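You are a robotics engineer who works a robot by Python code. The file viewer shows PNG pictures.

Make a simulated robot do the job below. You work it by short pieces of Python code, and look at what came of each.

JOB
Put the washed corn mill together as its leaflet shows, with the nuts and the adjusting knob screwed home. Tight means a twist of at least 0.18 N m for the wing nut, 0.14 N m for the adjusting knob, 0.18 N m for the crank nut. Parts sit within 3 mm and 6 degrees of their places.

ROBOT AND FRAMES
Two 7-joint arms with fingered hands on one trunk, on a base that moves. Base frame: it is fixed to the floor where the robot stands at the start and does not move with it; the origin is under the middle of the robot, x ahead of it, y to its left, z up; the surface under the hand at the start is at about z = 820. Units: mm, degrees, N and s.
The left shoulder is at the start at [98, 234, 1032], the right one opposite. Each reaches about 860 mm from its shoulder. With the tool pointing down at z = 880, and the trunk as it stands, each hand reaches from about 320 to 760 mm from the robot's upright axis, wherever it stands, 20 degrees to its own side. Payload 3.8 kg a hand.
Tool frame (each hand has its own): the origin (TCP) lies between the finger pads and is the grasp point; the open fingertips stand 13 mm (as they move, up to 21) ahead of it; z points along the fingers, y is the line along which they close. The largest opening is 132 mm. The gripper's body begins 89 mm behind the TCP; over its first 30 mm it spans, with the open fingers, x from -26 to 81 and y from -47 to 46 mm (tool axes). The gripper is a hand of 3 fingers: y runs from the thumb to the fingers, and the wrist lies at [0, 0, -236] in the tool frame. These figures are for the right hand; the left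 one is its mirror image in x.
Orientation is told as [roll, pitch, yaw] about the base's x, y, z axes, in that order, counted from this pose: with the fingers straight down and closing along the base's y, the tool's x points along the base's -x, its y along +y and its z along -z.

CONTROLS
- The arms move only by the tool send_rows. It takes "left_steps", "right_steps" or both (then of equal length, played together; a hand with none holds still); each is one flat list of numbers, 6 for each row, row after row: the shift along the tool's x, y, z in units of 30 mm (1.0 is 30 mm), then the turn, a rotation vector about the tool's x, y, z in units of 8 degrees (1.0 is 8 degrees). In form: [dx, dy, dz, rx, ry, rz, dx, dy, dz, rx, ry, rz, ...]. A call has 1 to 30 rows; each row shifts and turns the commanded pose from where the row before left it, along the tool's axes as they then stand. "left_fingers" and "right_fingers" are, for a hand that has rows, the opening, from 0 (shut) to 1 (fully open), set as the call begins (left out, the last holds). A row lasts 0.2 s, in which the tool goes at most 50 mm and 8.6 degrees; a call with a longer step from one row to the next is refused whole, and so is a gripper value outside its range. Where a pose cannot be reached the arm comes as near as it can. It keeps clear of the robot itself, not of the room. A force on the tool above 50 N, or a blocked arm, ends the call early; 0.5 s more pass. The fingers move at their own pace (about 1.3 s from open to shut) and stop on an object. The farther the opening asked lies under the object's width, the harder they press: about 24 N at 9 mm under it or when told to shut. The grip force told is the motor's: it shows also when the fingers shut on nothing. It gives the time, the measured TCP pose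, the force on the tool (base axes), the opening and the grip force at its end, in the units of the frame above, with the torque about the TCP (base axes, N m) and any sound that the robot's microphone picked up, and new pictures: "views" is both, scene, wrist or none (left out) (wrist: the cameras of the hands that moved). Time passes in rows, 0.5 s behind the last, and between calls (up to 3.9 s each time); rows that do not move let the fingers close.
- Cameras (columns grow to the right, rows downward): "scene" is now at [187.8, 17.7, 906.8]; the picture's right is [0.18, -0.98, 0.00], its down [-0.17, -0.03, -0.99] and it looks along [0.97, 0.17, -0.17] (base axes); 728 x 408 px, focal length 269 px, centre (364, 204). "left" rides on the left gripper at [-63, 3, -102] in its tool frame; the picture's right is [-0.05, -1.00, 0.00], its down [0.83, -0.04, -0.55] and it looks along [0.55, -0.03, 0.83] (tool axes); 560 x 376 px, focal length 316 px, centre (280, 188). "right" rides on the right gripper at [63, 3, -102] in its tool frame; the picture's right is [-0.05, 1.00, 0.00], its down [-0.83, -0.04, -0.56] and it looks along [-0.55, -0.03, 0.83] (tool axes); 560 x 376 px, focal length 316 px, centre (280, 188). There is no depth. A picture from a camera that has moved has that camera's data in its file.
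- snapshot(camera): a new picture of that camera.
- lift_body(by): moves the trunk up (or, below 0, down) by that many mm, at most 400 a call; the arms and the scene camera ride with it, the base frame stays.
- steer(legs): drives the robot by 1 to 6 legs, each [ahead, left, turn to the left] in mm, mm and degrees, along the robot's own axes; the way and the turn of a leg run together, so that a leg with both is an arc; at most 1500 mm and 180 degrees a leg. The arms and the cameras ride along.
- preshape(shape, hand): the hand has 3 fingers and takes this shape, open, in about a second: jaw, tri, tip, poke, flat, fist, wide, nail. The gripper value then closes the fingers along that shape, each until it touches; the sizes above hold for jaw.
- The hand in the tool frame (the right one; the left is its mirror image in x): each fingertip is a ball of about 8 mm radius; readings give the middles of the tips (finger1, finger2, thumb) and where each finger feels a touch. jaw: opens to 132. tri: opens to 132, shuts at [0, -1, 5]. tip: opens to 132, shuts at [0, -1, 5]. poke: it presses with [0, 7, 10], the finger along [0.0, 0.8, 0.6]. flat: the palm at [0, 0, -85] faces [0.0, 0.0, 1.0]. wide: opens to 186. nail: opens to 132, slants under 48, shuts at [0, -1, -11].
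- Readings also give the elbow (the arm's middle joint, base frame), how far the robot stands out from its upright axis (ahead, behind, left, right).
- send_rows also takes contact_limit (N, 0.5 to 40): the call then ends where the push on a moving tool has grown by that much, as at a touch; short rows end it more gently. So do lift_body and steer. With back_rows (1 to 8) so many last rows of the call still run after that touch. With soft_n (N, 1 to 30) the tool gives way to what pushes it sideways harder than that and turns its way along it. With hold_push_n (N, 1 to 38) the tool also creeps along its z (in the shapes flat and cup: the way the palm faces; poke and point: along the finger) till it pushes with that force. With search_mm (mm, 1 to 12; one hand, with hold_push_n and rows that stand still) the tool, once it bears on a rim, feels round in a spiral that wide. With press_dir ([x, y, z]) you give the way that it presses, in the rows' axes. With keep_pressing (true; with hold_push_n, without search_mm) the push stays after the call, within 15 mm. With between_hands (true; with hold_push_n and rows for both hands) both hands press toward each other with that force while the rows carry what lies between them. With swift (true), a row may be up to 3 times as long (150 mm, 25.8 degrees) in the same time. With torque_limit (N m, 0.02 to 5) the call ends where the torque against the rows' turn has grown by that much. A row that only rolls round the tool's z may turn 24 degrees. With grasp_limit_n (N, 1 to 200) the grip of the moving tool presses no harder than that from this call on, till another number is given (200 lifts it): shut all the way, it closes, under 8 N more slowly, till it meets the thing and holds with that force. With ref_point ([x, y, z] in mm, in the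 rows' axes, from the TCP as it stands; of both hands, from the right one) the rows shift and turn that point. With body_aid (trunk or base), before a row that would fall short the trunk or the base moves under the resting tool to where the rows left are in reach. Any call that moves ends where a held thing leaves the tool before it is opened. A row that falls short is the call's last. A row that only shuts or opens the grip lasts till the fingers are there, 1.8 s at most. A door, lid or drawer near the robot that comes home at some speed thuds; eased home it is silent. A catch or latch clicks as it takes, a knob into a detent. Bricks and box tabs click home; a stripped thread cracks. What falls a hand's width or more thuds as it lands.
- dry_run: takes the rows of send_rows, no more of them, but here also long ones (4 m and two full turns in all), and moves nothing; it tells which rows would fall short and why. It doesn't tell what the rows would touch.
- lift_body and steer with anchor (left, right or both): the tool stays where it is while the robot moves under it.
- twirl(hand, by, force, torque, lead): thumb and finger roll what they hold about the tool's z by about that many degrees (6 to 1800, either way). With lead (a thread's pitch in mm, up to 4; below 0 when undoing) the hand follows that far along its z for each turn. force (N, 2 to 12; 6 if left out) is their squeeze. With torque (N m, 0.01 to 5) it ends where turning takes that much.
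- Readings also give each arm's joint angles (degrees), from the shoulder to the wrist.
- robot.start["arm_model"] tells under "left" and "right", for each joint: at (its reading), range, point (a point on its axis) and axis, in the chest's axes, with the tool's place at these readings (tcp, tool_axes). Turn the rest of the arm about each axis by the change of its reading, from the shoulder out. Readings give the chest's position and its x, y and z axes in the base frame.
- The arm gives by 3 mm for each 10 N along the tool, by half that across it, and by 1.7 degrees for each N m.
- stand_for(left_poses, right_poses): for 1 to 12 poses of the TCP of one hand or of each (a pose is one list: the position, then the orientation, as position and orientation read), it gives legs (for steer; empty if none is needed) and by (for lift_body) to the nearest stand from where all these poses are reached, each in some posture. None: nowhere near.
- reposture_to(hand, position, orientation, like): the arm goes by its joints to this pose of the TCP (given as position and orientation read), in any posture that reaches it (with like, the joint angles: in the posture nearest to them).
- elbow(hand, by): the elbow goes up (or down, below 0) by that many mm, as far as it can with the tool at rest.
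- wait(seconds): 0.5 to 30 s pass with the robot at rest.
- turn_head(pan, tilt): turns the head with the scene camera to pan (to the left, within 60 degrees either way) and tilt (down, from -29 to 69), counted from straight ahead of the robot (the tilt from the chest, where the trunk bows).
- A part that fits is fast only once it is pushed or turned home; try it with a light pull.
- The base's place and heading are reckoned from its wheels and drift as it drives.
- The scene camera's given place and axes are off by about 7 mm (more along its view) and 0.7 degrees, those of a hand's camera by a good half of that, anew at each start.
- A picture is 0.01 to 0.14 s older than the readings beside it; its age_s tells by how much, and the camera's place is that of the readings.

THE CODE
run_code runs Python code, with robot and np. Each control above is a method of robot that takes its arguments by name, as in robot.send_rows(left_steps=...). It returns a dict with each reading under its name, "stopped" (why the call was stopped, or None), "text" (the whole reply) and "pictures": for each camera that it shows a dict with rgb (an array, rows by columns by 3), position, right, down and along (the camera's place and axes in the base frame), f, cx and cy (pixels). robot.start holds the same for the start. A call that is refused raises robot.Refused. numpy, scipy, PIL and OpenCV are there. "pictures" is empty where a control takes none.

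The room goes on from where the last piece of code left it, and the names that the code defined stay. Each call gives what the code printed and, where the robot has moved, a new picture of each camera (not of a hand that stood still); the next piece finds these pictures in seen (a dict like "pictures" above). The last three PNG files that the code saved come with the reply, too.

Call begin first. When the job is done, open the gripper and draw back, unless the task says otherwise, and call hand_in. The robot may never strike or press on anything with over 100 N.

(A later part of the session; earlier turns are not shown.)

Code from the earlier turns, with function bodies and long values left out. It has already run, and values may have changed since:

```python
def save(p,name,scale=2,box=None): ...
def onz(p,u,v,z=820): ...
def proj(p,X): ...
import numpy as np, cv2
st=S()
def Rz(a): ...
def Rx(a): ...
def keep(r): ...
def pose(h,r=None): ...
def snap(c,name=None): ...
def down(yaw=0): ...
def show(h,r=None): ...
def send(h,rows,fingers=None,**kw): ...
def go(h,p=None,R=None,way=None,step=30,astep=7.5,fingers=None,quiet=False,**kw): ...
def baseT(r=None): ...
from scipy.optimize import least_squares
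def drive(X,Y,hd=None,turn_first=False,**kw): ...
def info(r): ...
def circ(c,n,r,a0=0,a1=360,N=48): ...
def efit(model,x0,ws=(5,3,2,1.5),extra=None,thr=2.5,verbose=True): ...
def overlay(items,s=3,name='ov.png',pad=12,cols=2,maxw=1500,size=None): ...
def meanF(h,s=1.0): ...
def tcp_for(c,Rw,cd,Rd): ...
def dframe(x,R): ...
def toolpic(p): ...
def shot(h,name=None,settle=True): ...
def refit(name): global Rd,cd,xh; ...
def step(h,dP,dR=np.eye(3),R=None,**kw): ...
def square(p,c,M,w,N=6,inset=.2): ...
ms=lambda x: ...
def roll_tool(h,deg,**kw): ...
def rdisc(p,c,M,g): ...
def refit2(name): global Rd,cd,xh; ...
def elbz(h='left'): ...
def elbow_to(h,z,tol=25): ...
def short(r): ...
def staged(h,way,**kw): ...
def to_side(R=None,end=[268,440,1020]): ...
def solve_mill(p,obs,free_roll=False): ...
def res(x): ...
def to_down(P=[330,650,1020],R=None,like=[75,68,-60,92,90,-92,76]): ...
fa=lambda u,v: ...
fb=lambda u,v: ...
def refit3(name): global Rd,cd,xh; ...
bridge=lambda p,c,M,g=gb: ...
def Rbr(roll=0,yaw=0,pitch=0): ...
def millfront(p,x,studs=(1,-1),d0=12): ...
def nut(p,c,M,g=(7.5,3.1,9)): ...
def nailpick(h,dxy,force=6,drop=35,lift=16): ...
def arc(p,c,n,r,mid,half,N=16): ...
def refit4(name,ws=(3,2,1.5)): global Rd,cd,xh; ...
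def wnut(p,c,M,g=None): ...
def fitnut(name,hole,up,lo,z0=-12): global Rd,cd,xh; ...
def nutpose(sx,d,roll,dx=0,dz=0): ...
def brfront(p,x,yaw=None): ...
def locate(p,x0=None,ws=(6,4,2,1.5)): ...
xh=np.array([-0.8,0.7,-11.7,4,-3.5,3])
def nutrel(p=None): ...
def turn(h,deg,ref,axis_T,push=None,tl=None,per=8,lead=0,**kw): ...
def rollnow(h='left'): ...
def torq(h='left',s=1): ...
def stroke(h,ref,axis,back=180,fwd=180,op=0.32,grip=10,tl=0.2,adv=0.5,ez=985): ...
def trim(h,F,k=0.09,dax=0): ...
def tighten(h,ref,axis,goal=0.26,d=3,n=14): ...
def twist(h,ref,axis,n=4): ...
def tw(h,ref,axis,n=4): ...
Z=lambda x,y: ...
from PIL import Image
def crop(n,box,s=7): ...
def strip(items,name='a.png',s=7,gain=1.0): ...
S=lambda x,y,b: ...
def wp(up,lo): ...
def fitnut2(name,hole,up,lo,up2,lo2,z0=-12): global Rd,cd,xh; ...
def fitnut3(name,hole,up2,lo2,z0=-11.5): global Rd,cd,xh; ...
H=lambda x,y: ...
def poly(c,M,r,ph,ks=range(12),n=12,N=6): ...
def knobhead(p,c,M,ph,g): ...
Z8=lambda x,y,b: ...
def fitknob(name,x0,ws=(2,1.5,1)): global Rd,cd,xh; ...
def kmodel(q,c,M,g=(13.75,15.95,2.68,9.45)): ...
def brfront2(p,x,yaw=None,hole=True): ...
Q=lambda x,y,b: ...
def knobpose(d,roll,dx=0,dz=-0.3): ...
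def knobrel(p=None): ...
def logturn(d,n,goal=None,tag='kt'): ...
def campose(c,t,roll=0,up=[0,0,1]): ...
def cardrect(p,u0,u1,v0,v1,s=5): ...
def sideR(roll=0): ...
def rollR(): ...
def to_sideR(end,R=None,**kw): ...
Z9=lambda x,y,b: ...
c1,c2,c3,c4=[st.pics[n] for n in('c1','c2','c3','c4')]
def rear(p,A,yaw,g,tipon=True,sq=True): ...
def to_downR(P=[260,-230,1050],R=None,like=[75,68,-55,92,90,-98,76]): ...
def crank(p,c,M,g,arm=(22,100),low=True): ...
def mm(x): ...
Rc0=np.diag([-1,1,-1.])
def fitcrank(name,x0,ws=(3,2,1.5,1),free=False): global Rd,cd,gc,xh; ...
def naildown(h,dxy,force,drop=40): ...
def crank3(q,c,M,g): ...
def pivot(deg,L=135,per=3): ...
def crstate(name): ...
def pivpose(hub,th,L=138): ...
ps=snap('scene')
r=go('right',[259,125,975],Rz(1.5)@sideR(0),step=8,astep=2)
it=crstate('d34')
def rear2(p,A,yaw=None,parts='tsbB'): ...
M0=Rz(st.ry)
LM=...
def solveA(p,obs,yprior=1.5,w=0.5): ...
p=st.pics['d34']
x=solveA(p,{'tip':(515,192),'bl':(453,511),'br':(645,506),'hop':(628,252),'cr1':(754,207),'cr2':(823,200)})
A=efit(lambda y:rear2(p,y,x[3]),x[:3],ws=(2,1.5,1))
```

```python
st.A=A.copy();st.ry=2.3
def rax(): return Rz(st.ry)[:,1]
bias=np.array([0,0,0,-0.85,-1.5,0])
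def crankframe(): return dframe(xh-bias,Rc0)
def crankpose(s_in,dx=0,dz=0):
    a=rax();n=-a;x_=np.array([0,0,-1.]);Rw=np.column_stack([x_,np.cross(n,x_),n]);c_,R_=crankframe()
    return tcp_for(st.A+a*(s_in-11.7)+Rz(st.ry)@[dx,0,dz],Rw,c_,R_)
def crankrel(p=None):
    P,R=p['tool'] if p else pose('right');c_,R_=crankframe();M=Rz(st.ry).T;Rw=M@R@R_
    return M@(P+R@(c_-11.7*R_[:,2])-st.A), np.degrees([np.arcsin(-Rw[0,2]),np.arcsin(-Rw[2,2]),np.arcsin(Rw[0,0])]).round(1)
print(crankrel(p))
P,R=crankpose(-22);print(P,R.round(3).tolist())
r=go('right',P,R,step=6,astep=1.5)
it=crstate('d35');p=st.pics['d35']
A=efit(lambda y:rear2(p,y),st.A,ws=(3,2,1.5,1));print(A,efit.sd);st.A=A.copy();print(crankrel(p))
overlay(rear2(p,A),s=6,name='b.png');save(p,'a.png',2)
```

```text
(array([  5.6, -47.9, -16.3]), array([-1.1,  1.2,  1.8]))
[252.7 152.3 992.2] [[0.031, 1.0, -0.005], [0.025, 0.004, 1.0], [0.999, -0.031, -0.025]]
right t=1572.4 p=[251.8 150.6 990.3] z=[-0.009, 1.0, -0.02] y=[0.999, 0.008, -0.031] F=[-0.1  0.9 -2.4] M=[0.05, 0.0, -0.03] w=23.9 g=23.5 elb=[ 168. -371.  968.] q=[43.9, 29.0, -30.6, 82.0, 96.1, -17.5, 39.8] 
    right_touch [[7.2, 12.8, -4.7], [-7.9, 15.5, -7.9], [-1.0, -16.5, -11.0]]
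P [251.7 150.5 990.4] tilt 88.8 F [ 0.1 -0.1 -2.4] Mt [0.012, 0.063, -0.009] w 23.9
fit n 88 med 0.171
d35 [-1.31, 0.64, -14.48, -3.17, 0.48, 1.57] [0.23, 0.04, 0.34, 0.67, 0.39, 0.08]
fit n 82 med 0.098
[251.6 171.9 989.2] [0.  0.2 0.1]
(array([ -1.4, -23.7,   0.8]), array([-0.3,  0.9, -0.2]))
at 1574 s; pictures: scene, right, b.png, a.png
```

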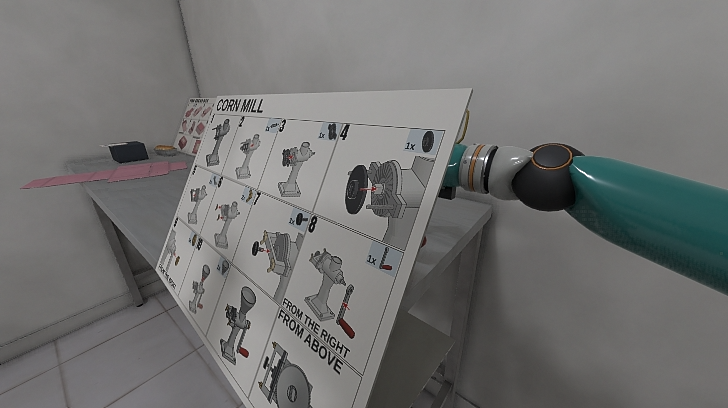

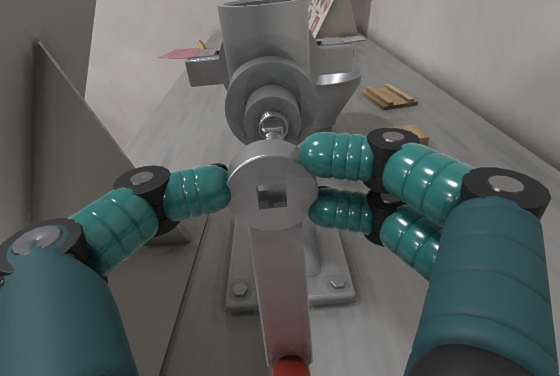

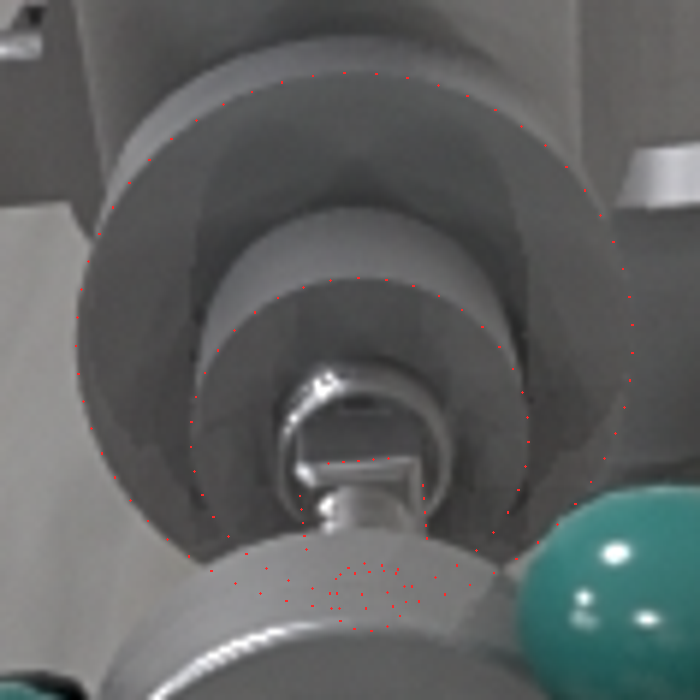

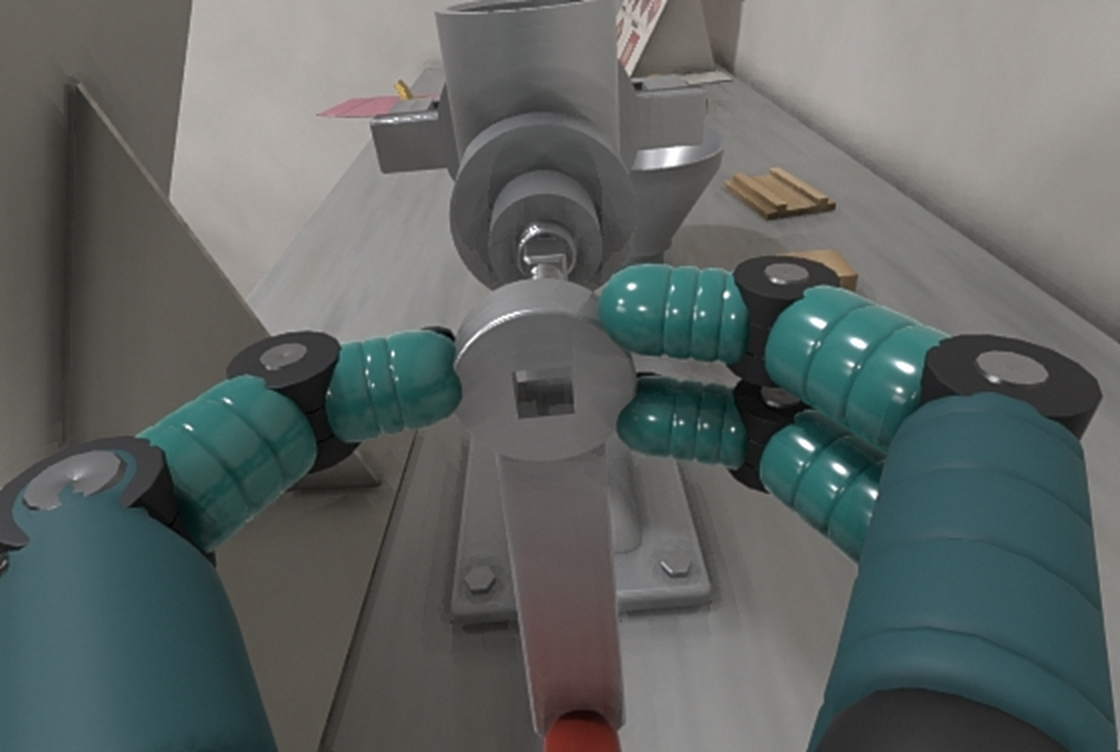

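```python
def remeasure(name,parts='bB'):
    it=crstate(name);p=st.pics[name]
    A=efit(lambda y:rear2(p,y,parts=parts),st.A,ws=(3,2,1.5,1));st.A=A.copy();c,an=crankrel(p);print('   A',A,'rel',c.round(2).tolist(),an);return c,an
c,an=crankrel(st.pics['d35'])
r=step('right',Rz(st.ry)@np.array([-c[0],-5-c[1],-c[2]]),step=4,quiet=True)
c,an=remeasure('d36')
r=step('right',Rz(st.ry)@np.array([-c[0],0,-c[2]]),quiet=True)
r=step('right',(11-c[1])*rax(),step=1.5,contact_limit=2,quiet=True);print(r['stopped'])
c,an=remeasure('d37');p=st.pics['d37']
overlay(rear2(p,st.A,parts='bB'),s=6,name='b.png');save(p,'a.png',2)
```

```text
P [252.5 169.6 992.1] tilt 88.8 F [-0.1  0.2 -2.4] Mt [0.019, 0.082, -0.005] w 23.9
fit n 94 med 0.134
d36 [-1.62, 0.61, -14.05, -2.5, 0.17, 1.59] [0.22, 0.04, 0.32, 0.46, 0.34, 0.06]
fit n 64 med 0.113
   A [252.  171.3 990.8] rel [-0.26, -4.19, -0.59] [ 0.1  0.5 -0.2]
None
P [251.  184.4 991.4] tilt 88.9 F [ 0.2 -0.2 -2.6] Mt [0.006, 0.071, 0.006] w 23.9
fit n 98 med 0.188
d37 [-2.23, 0.53, -13.35, -2.89, 0.2, 1.68] [0.29, 0.04, 0.41, 0.58, 0.38, 0.06]
fit n 57 med 0.107
   A [251.6 171.5 990.7] rel [0.1, 11.83, -1.16] [-0.2  0.6  0. ]
at 1581 s; pictures: scene, right, b.png, a.png
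```

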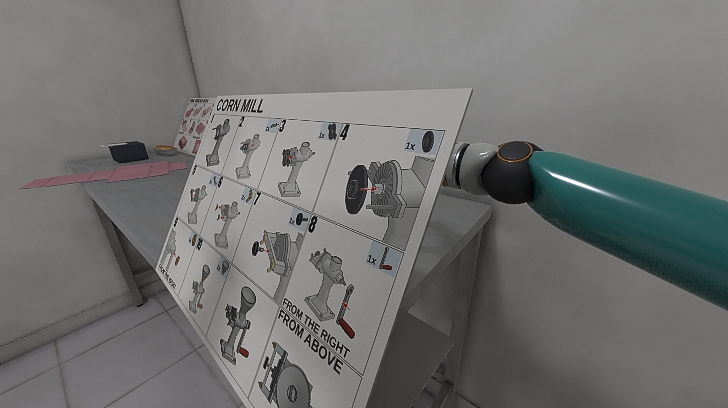

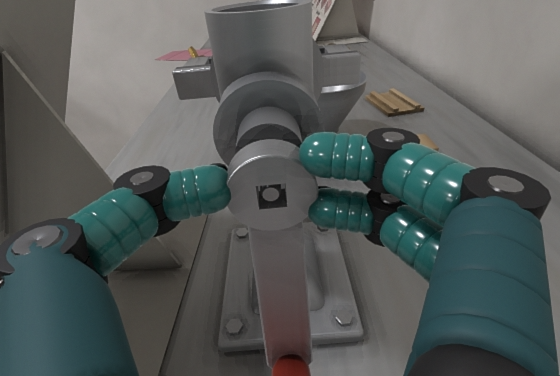

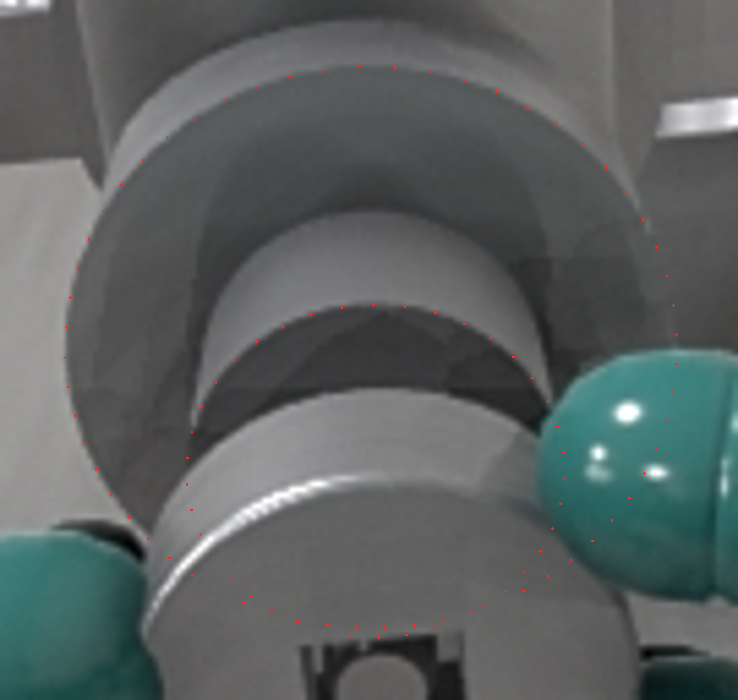

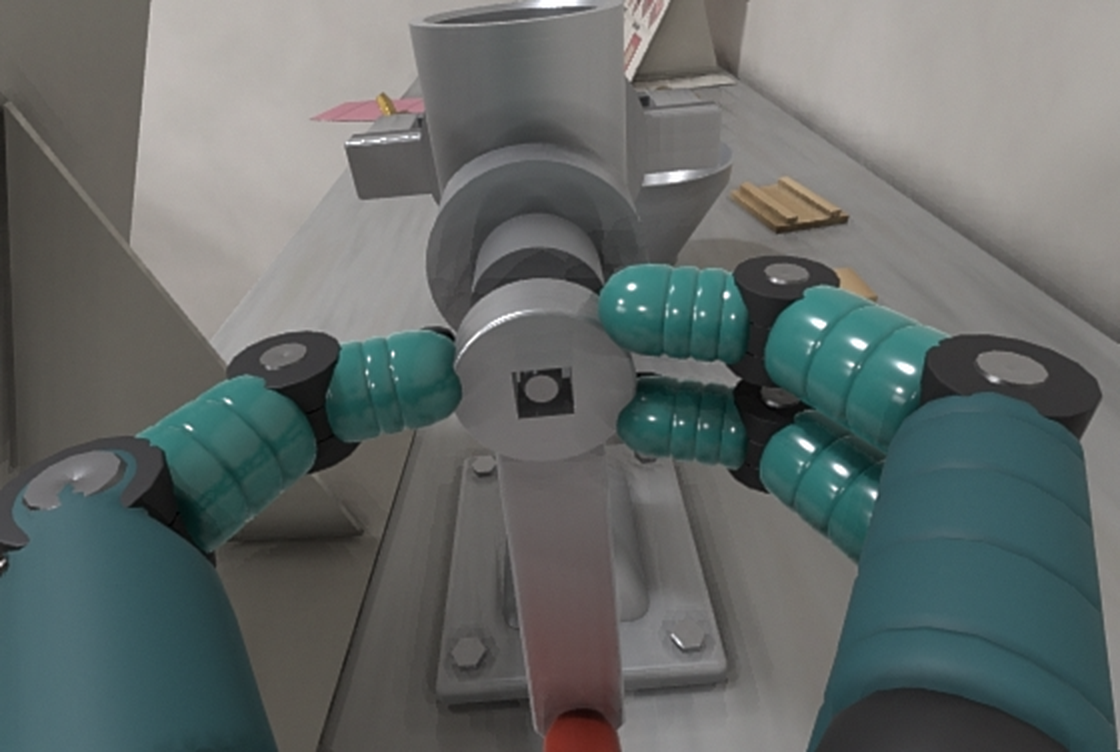

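```python
r=step('right',[0,0,0.6],quiet=True)
r=step('right',15*rax(),step=1,contact_limit=3,quiet=True);print(r['stopped']);show('right')
c,an=remeasure('d38');p=st.pics['d38']
save(p,'a.png',2)
```

```text
stopped in row 15 (right hand): the force on the tool changed by as much as was asked; the commanded pose now lies on the row's line, as far along as the tool got
right t=1585.7 p=[253.1 198.1 992.3] z=[-0.009, 1.0, -0.019] y=[1.0, 0.008, -0.029] F=[ 0.2  0.6 -1.6] M=[0.06, -0.01, -0.03] w=23.8 g=25.2 elb=[ 151. -317.  977.] q=[49.3, 21.2, -28.5, 70.7, 98.8, -19.6, 31.9] STOP stopped in row 15 (right hand): the force on the tool changed by as much as was asked; the commanded pose now lies on the row's line, as far along as the tool got
    right_touch [[6.8, 13.3, -5.0], [-8.0, 15.2, -7.7], [-1.0, -17.5, -10.4]]
P [253.  198.1 992.8] tilt 88.9 F [-0.3  0.2 -2.6] Mt [0.009, 0.079, -0.004] w 24.2
fit n 94 med 0.142
d38 [-2.24, 0.43, -13.7, -2.69, -0.17, 1.86] [0.22, 0.04, 0.32, 0.5, 0.37, 0.06]
fit n 41 med 0.098
   A [252.3 171.1 990.6] rel [0.42, 25.18, -0.28] [-0.1  0.2  0.1]
at 1587 s; pictures: scene, right, a.png
```

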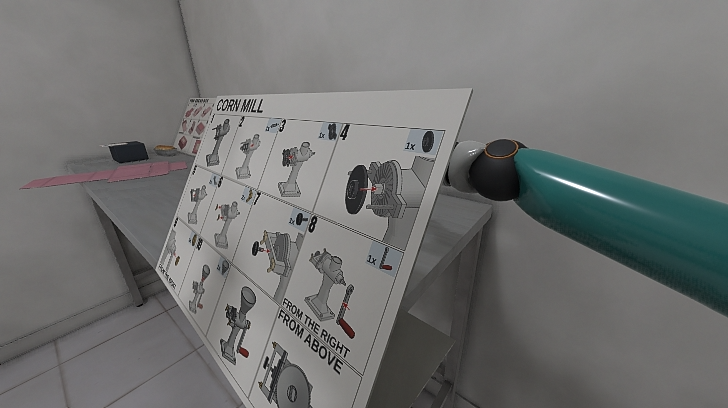

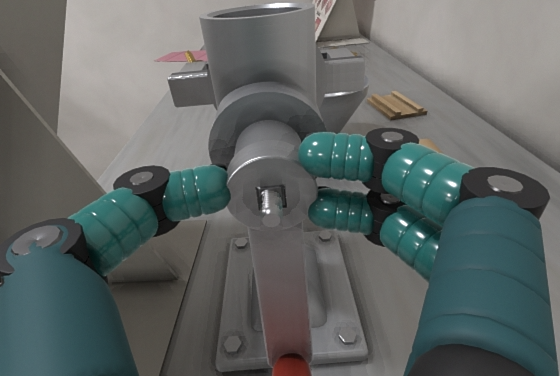

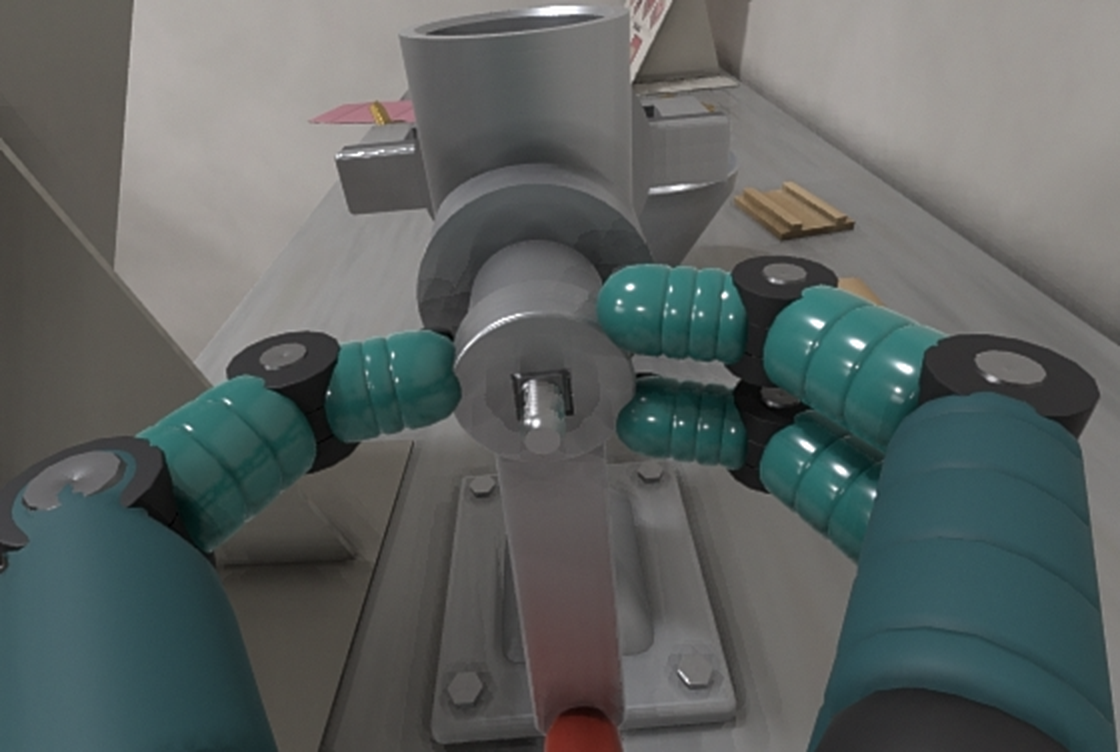

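```python
import inspect
show('right');print(rollR(),baseT())
p=shot('right','cr_a');q=snap('scene','cr_sc')
Image.fromarray(p['rgb']).resize((1120,752),Image.LANCZOS).save('a.png')
Image.fromarray(q['rgb']).resize((1456,816),Image.LANCZOS).save('b.png')
print(meanF('right'))
```

```text
right t=1587.2 p=[253.  198.1 992.8] z=[-0.011, 1.0, -0.02] y=[0.999, 0.01, -0.031] F=[-0.9  0.4 -3.3] M=[0.09, 0.0, -0.02] w=24.2 g=23.6 elb=[ 153. -319.  975.] q=[49.3, 21.3, -28.6, 70.9, 98.6, -19.5, 32.2] 
    right_touch [[7.1, 13.7, -4.5], [-7.8, 15.3, -7.8], [-0.8, -17.0, -11.8]]
1.7571337073716964 [-244.1 -255.7   41.5]
(array([-0.7,  0.2, -2.9]), array([ 0.1, -0. ,  0. ]))
at 1589 s; pictures: scene, a.png, b.png
```

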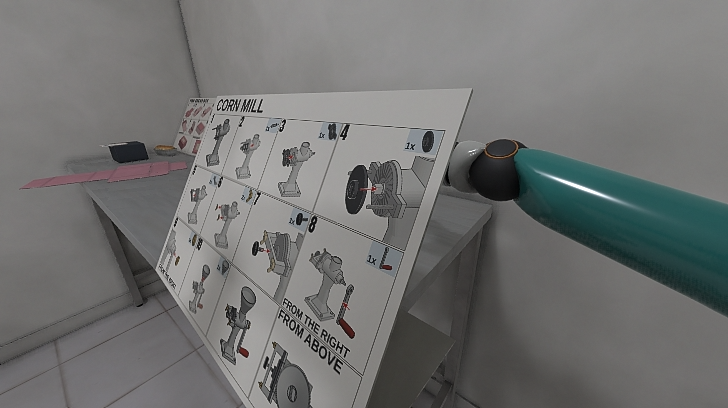

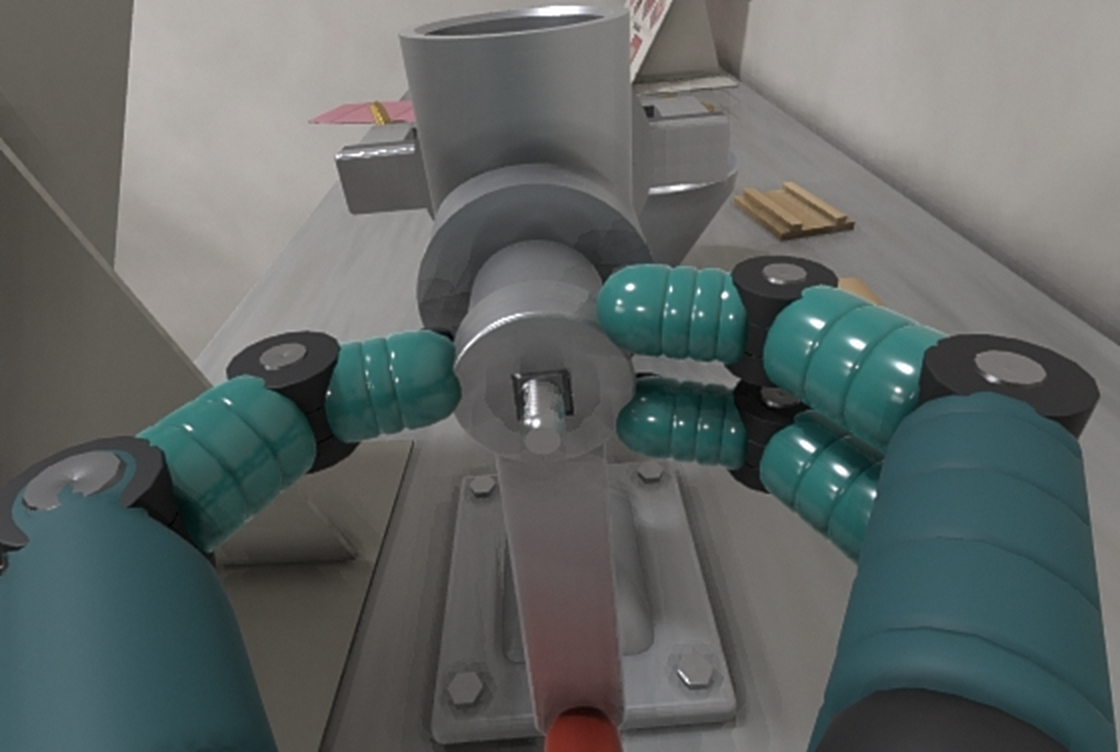

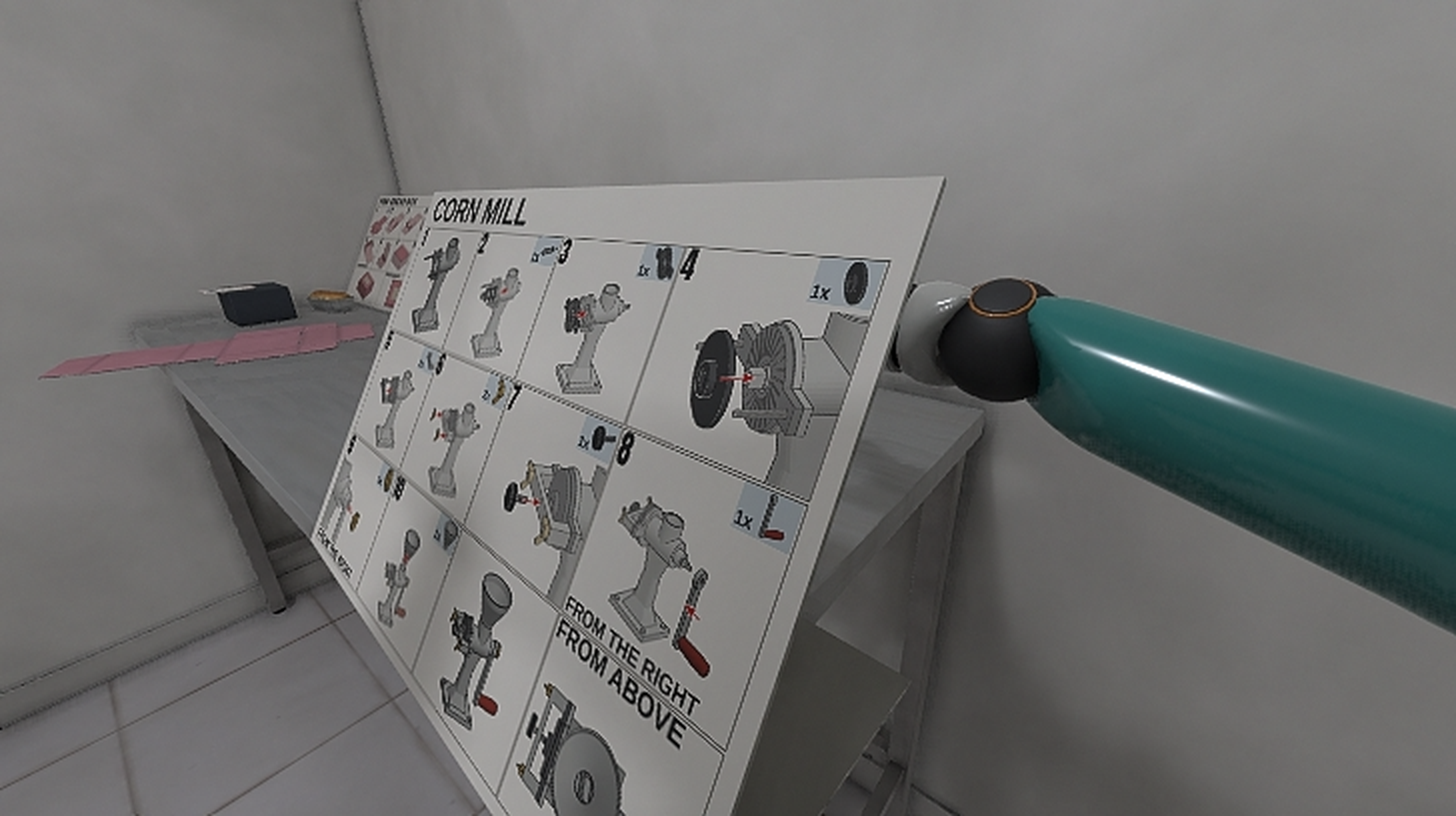

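```python
r=send('right',[[0]*6]*10,hold_push_n=7);show('right');info(r)
print((pose('right')[0]-st.A)@rax())
p=shot('right','cr_b');print(meanF('right'))
```

```text
right t=1590.9 p=[252.3 199.7 991.8] z=[-0.006, 1.0, -0.021] y=[0.999, 0.005, -0.032] F=[-0.4 -5.9 -2.1] M=[0.1, -0.01, -0.03] w=24.9 g=24.2 elb=[ 151. -314.  972.] q=[49.6, 20.9, -28.5, 70.2, 98.6, -19.5, 31.9] 
    right_touch [[6.9, 12.1, -5.0], [-8.0, 14.8, -7.7], [-0.6, -16.3, -12.0]]
  > left_mean force: [0.12, 0.03, 0.1]
  > right_mean force: [-5.56, -0.86, -2.28]
  > right joints allow a turn about the tool's z of: [180.0, -200.0]
28.515932636310495
(array([-1.2, -6.7, -2.3]), array([ 0. , -0. , -0.1]))
at 1592 s; pictures: scene
```

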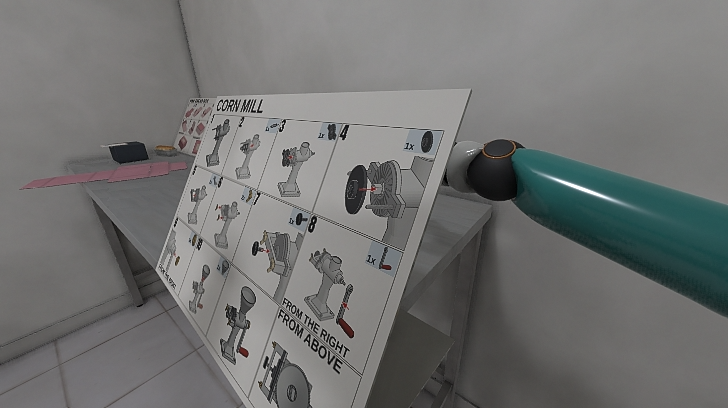

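```python
P0,R0_=pose('right')
for d in (2,1.5,1.0):
    r=step('right',-d*rax(),quiet=True);F,M=meanF('right',0.8);print(((pose('right')[0]-st.A)@rax()).round(1),F,M)
p=shot('right','cr_c')
strip([('cr_b',(220,130,340,250)),('cr_c',(220,130,340,250))],'a.png',5,1.2)
```

```text
28.4 [-0.9 -3.4 -1.4] [ 0.1 -0.   0. ]
28.2 [ 0.4 -0.4 -1.6] [ 0.1  0.  -0. ]
26.9 [ 0.2 -0.5 -2.1] [ 0.1 -0.  -0. ]
at 1597 s; pictures: scene, a.png
```

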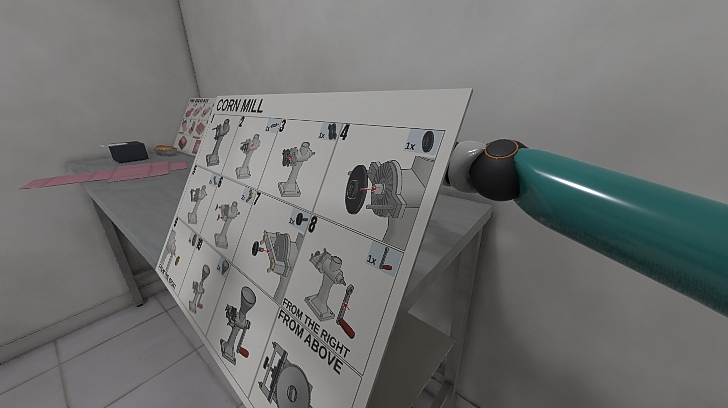

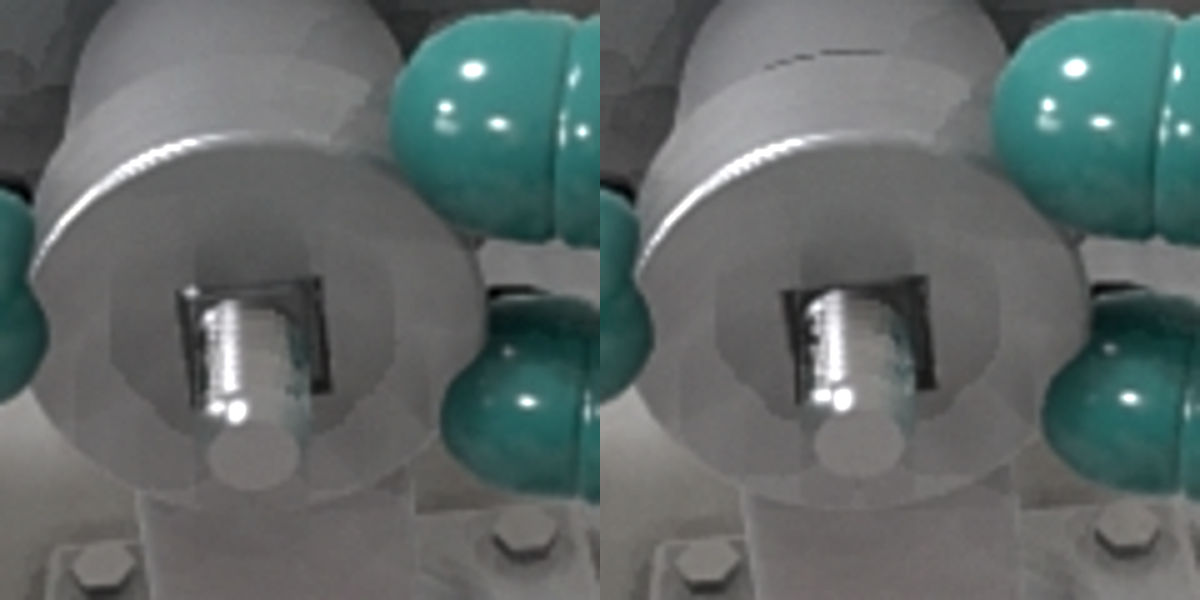

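```python
r=send('right',[[0]*6]*8,hold_push_n=5);show('right')
print(((pose('right')[0]-st.A)@rax()).round(1))
r=step('right',-1.0*rax()+np.array([0,0,-0.3]),quiet=True);print(meanF('right',0.5))
p=shot('right','cr_d')
r=send('right',[[0]*6]*2,fingers=0.34);show('right')
p=shot('right','cr_e')
strip([('cr_d',(220,130,340,250)),('cr_e',(220,130,340,250))],'a.png',5,1.2)
Image.fromarray(p['rgb']).resize((1120,752),Image.LANCZOS).save('b.png')
```

```text
right t=1598.9 p=[252.6 199.6 991.6] z=[-0.007, 1.0, -0.021] y=[1.0, 0.007, -0.03] F=[-1.5 -5.8 -2.2] M=[0.08, -0.0, -0.04] w=24.5 g=24.6 elb=[ 152. -314.  976.] q=[49.6, 20.9, -28.4, 70.3, 98.6, -19.7, 31.9] 
    right_touch [[6.1, 12.1, -5.6], [-7.9, 15.2, -9.4], [-1.5, -16.5, -11.6]]
28.4
(array([ 0.3, -1.8, -0.6]), array([ 0., -0., -0.]))
right t=1601.7 p=[251.6 202.3 992. ] z=[-0.007, 1.0, -0.023] y=[0.999, 0.007, -0.031] F=[ 0.5  0.7 -0.4] M=[-0.01, -0.01, -0.01] w=43.7 g=0.1 elb=[ 151. -317.  974.] q=[49.7, 20.8, -28.4, 70.1, 98.6, -19.7, 31.8]
at 1602 s; pictures: scene, right, a.png, b.png
```

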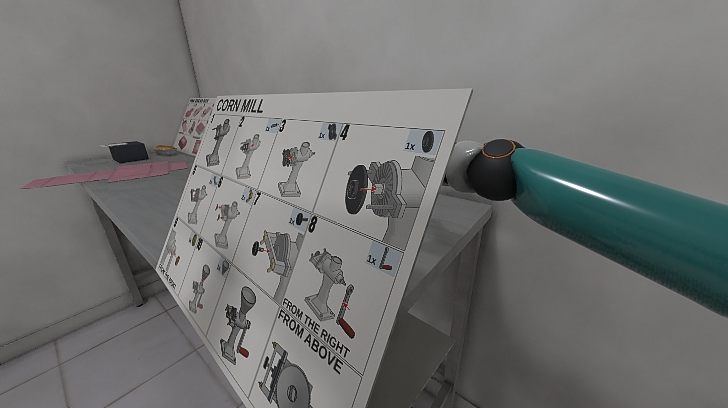

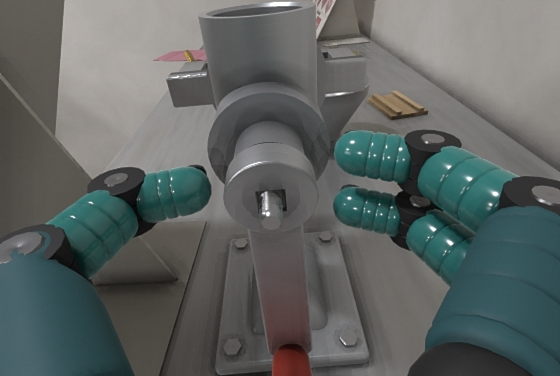

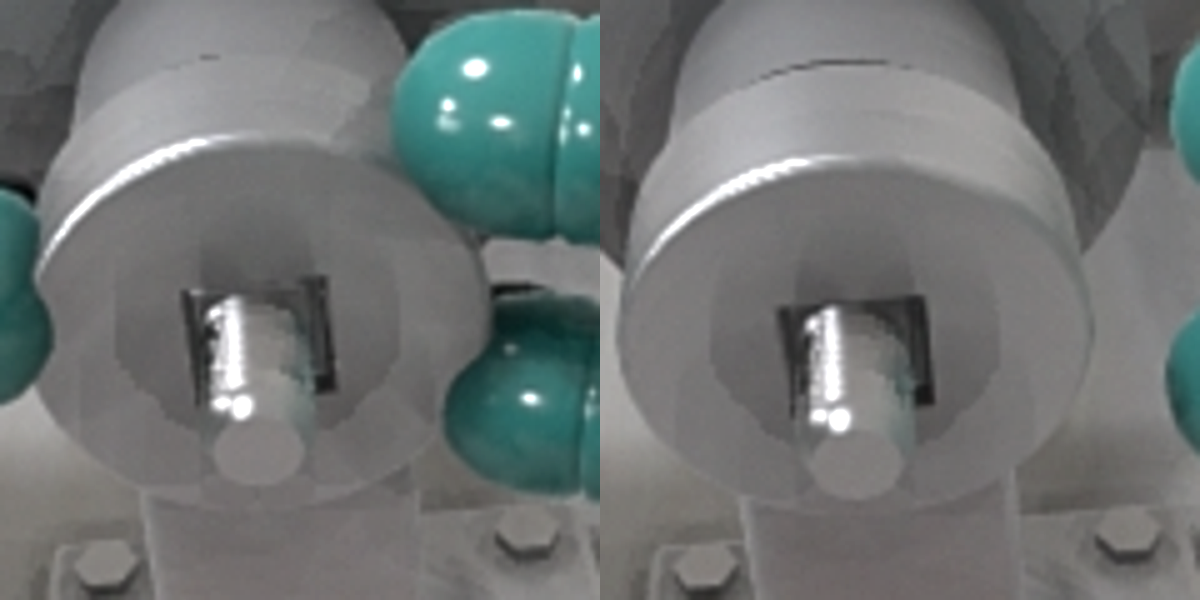

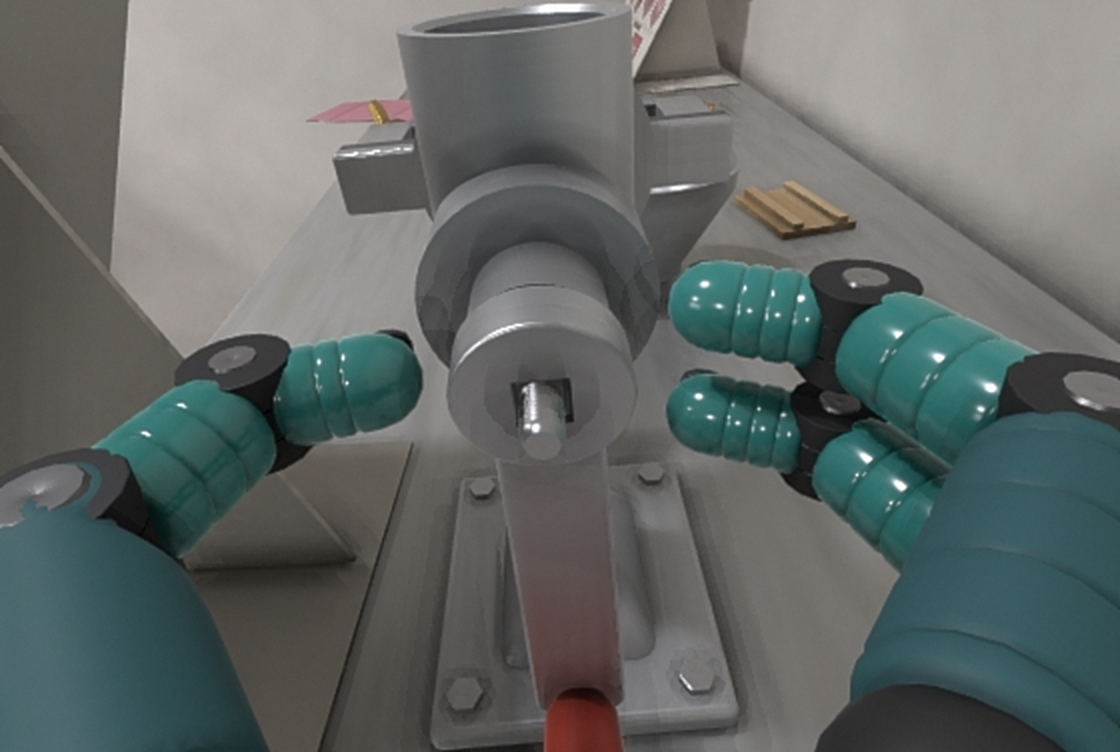

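```python
r=step('right',-50*rax(),step=8);
p=shot('right','cr_f');keep(robot.wait(seconds=20));p=shot('right','cr_g')
Image.fromarray(p['rgb']).resize((1120,752),Image.LANCZOS).save('b.png')
strip([('cr_f',(230,60,330,290)),('cr_g',(230,60,330,290))],'a.png',4,1.2)
```

```text
right t=1604.0 p=[256.  153.2 990.2] z=[-0.007, 1.0, -0.022] y=[1.0, 0.007, -0.029] F=[ 0.5 -0.8 -0.5] M=[-0.0, -0.01, -0.02] w=43.7 g=0.1 elb=[ 163. -366.  966.] q=[43.7, 28.0, -29.1, 81.2, 95.7, -18.8, 38.8]
at 1625 s; pictures: scene, right, b.png, a.png
```

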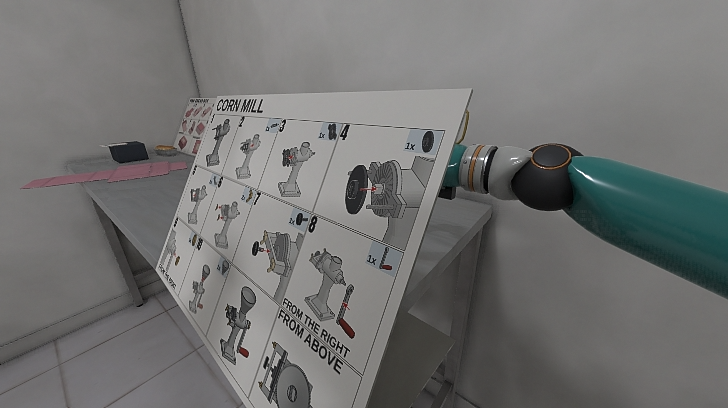

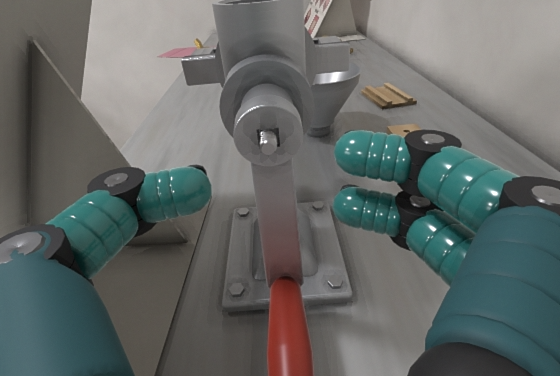

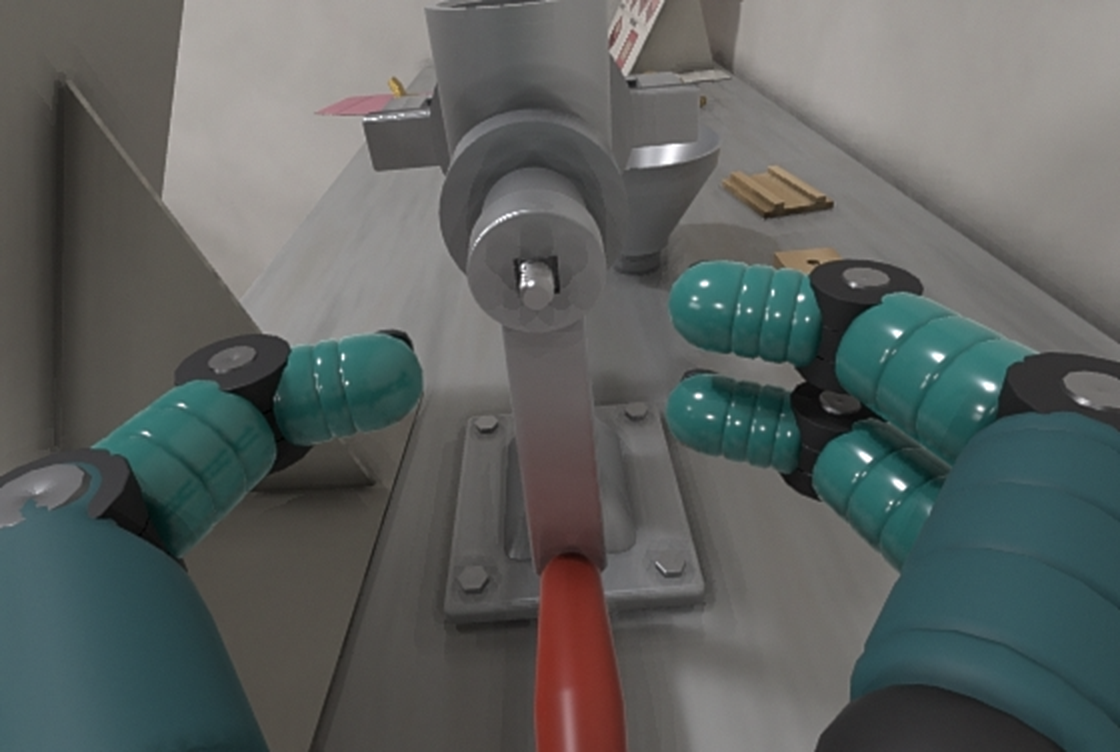

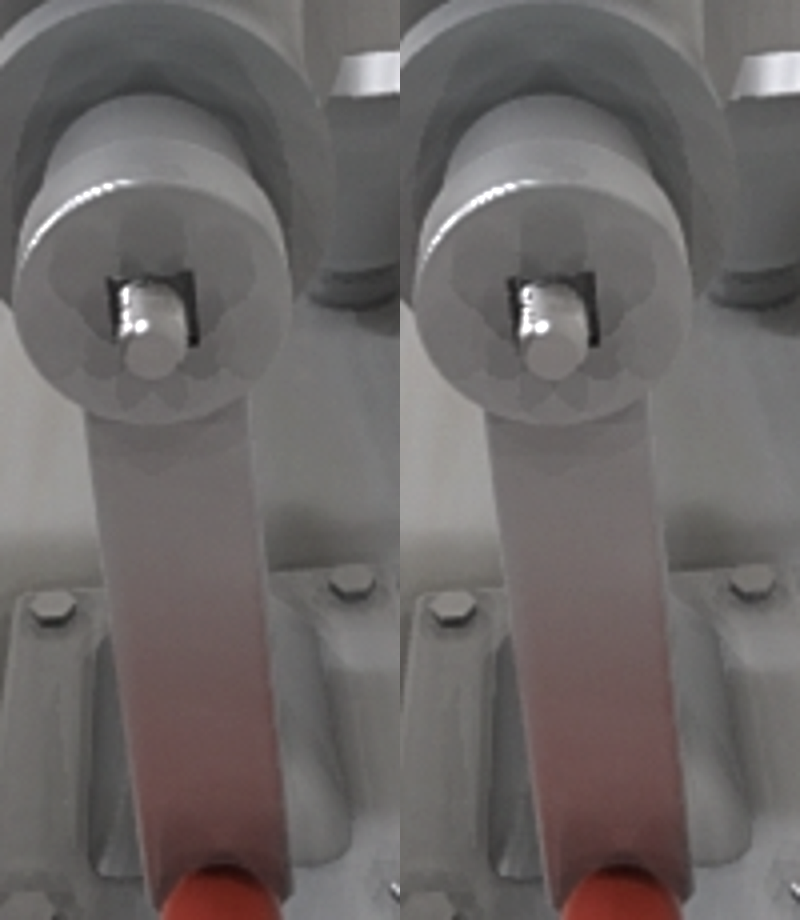

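```python
R=sideR(0)
r=go('right',way=[([262,100,1000],R),([285,0,1030],R)],step=20,fingers=0.15);info(r)
for P,Rr,ez in [([290,-30,1030],Rx(-20)@R,1030),([305,-80,1030],Rx(-42)@R,1090),([325,-130,1025],Rx(-65)@R,1150),([320,-190,1030],down(-90),1180)]:
    if elbz('right')<ez-25: elbow_to('right',ez)
    r=go('right',P,Rr,step=20,astep=6)
    if short(r): info(r);break
print(down(-90).round(2),(Rx(-90)@R).round(2))
```

```text
right t=1627.3 p=[ 282.7   -1.6 1031.4] z=[0.003, 1.0, -0.001] y=[1.0, -0.003, -0.003] F=[ 0.5 -0.6  0.2] M=[0.0, -0.02, -0.01] w=19.2 g=0.0 elb=[ 163. -509.  973.] q=[26.2, 45.5, -16.0, 103.2, 104.0, -24.1, 39.1] 
  > right joints allow a turn about the tool's z of: [180.0, -210.0]
right t=1629.7 p=[ 289.4  -31.2 1030.5] z=[0.002, 0.941, -0.337] y=[1.0, -0.001, 0.003] F=[ 0.1  0.5 -0.8] M=[0.04, -0.03, 0.02] w=19.2 g=0.0 elb=[ 236. -533. 1190.] q=[63.3, 81.4, -68.4, 110.3, 132.6, -6.2, 41.9] 
right t=1631.0 p=[ 304.6  -79.7 1027.6] z=[-0.0, 0.74, -0.673] y=[1.0, -0.0, -0.001] F=[ 0.4 -0.3  0.3] M=[-0.01, -0.01, 0.02] w=19.2 g=0.1 elb=[ 225. -525. 1289.] q=[100.4, 86.7, -103.6, 109.1, 121.7, -23.2, 64.3] 
right t=1632.1 p=[ 327.8 -129.6 1027.4] z=[-0.001, 0.424, -0.906] y=[1.0, -0.001, -0.002] F=[ 0.  -0.2 -1. ] M=[0.03, 0.01, 0.02] w=19.2 g=0.1 elb=[ 224. -501. 1315.] q=[111.2, 82.7, -109.4, 100.9, 117.8, -49.5, 70.5] 
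right t=1633.5 p=[ 318.5 -190.5 1030.6] z=[0.002, 0.002, -1.0] y=[1.0, -0.0, 0.002] F=[ 0.5  0.3 -0.2] M=[-0.01, -0.05, 0.02] w=19.2 g=0.0 elb=[ 220. -461. 1343.] q=[118.8, 75.8, -115.2, 97.2, 114.8, -72.7, 75.8] 
[[-0.  1.  0.]
 [ 1.  0.  0.]
 [ 0.  0. -1.]] [[ 0.  1.  0.]
 [ 1.  0.  0.]
 [ 0.  0. -1.]]
at 1634 s; pictures: scene, right
```

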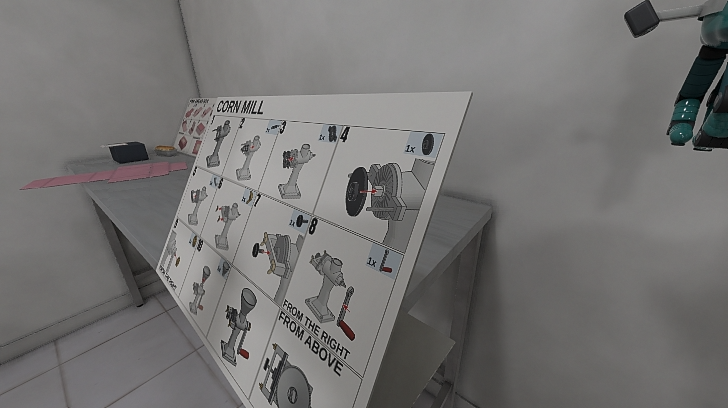

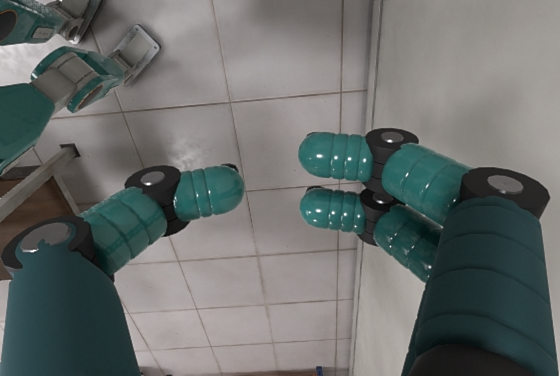

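```python
r=drive(-284,-290,48)
r=go('right',[430,-325,1075],down(-90),step=25);info(r)
print(elbz('right'));show('left')
```

```text
base [-284.5 -293.6   47.7] None [532.0, 280.0, 592.0, 539.0]
right t=1638.6 p=[ 430.3 -322.6 1074.9] z=[0.005, 0.002, -1.0] y=[1.0, 0.003, 0.005] F=[-0.2  0.1  0.2] M=[0.01, -0.03, 0.03] w=19.2 g=0.0 elb=[ 200. -510. 1324.] q=[114.4, 87.8, -115.8, 68.5, 115.7, -85.2, 44.1] 
  > right joints allow a turn about the tool's z of: [130.0, -220.0]
1323.8999999999999
left t=1638.6 p=[-264.8  192.6 1059.7] z=[-0.002, -0.002, -1.0] y=[0.078, 0.997, -0.002] F=[-0.5  0.3 -0.3] M=[-0.0, -0.01, 0.01] w=35.9 g=0.1 elb=[-562.  181. 1245.] q=[74.3, 85.9, -49.9, 117.4, 103.7, -98.2, 88.8]
at 1639 s; pictures: scene, right, left
```

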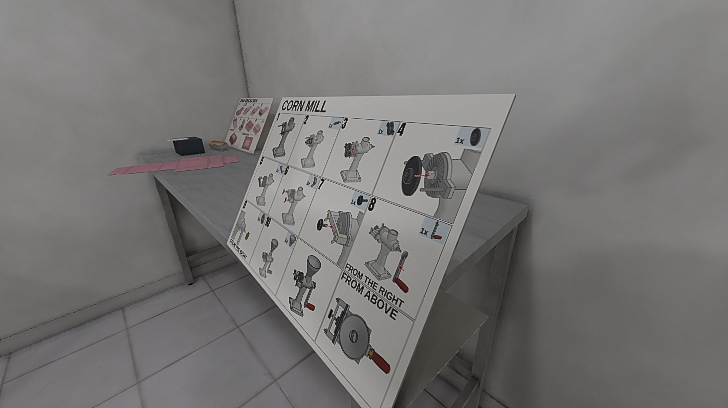

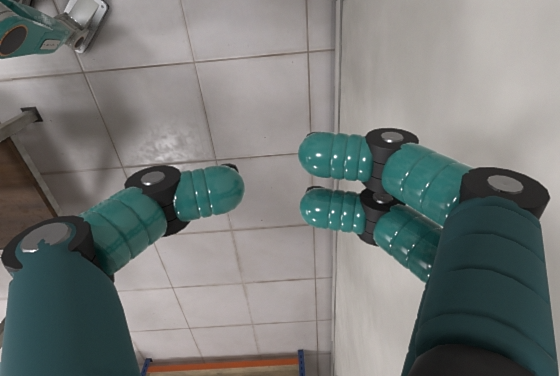

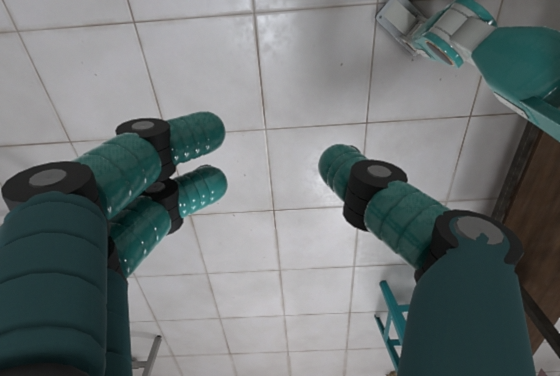

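```python
r=drive(-300,-200,48)
r=drive(-300,200,48);show('right')
p=shot('right','t1');Image.fromarray(p['rgb']).resize((1120,752),Image.LANCZOS).save('a.png')
```

```text
base [-299.2 -201.2   47.7] None [530.0, 280.0, 592.0, 615.0]
base [-300.6  205.9   47.9] None [530.0, 280.0, 592.0, 615.0]
right t=1643.7 p=[ 413.4  176.  1074.4] z=[0.003, 0.002, -1.0] y=[1.0, 0.003, 0.003] F=[ 0.2  0.4 -0.5] M=[-0.0, 0.02, 0.03] w=19.2 g=0.1 elb=[ 184.  -13. 1323.] q=[114.4, 87.8, -115.8, 68.5, 115.7, -85.2, 44.1]
at 1644 s; pictures: scene, right, left, a.png
```

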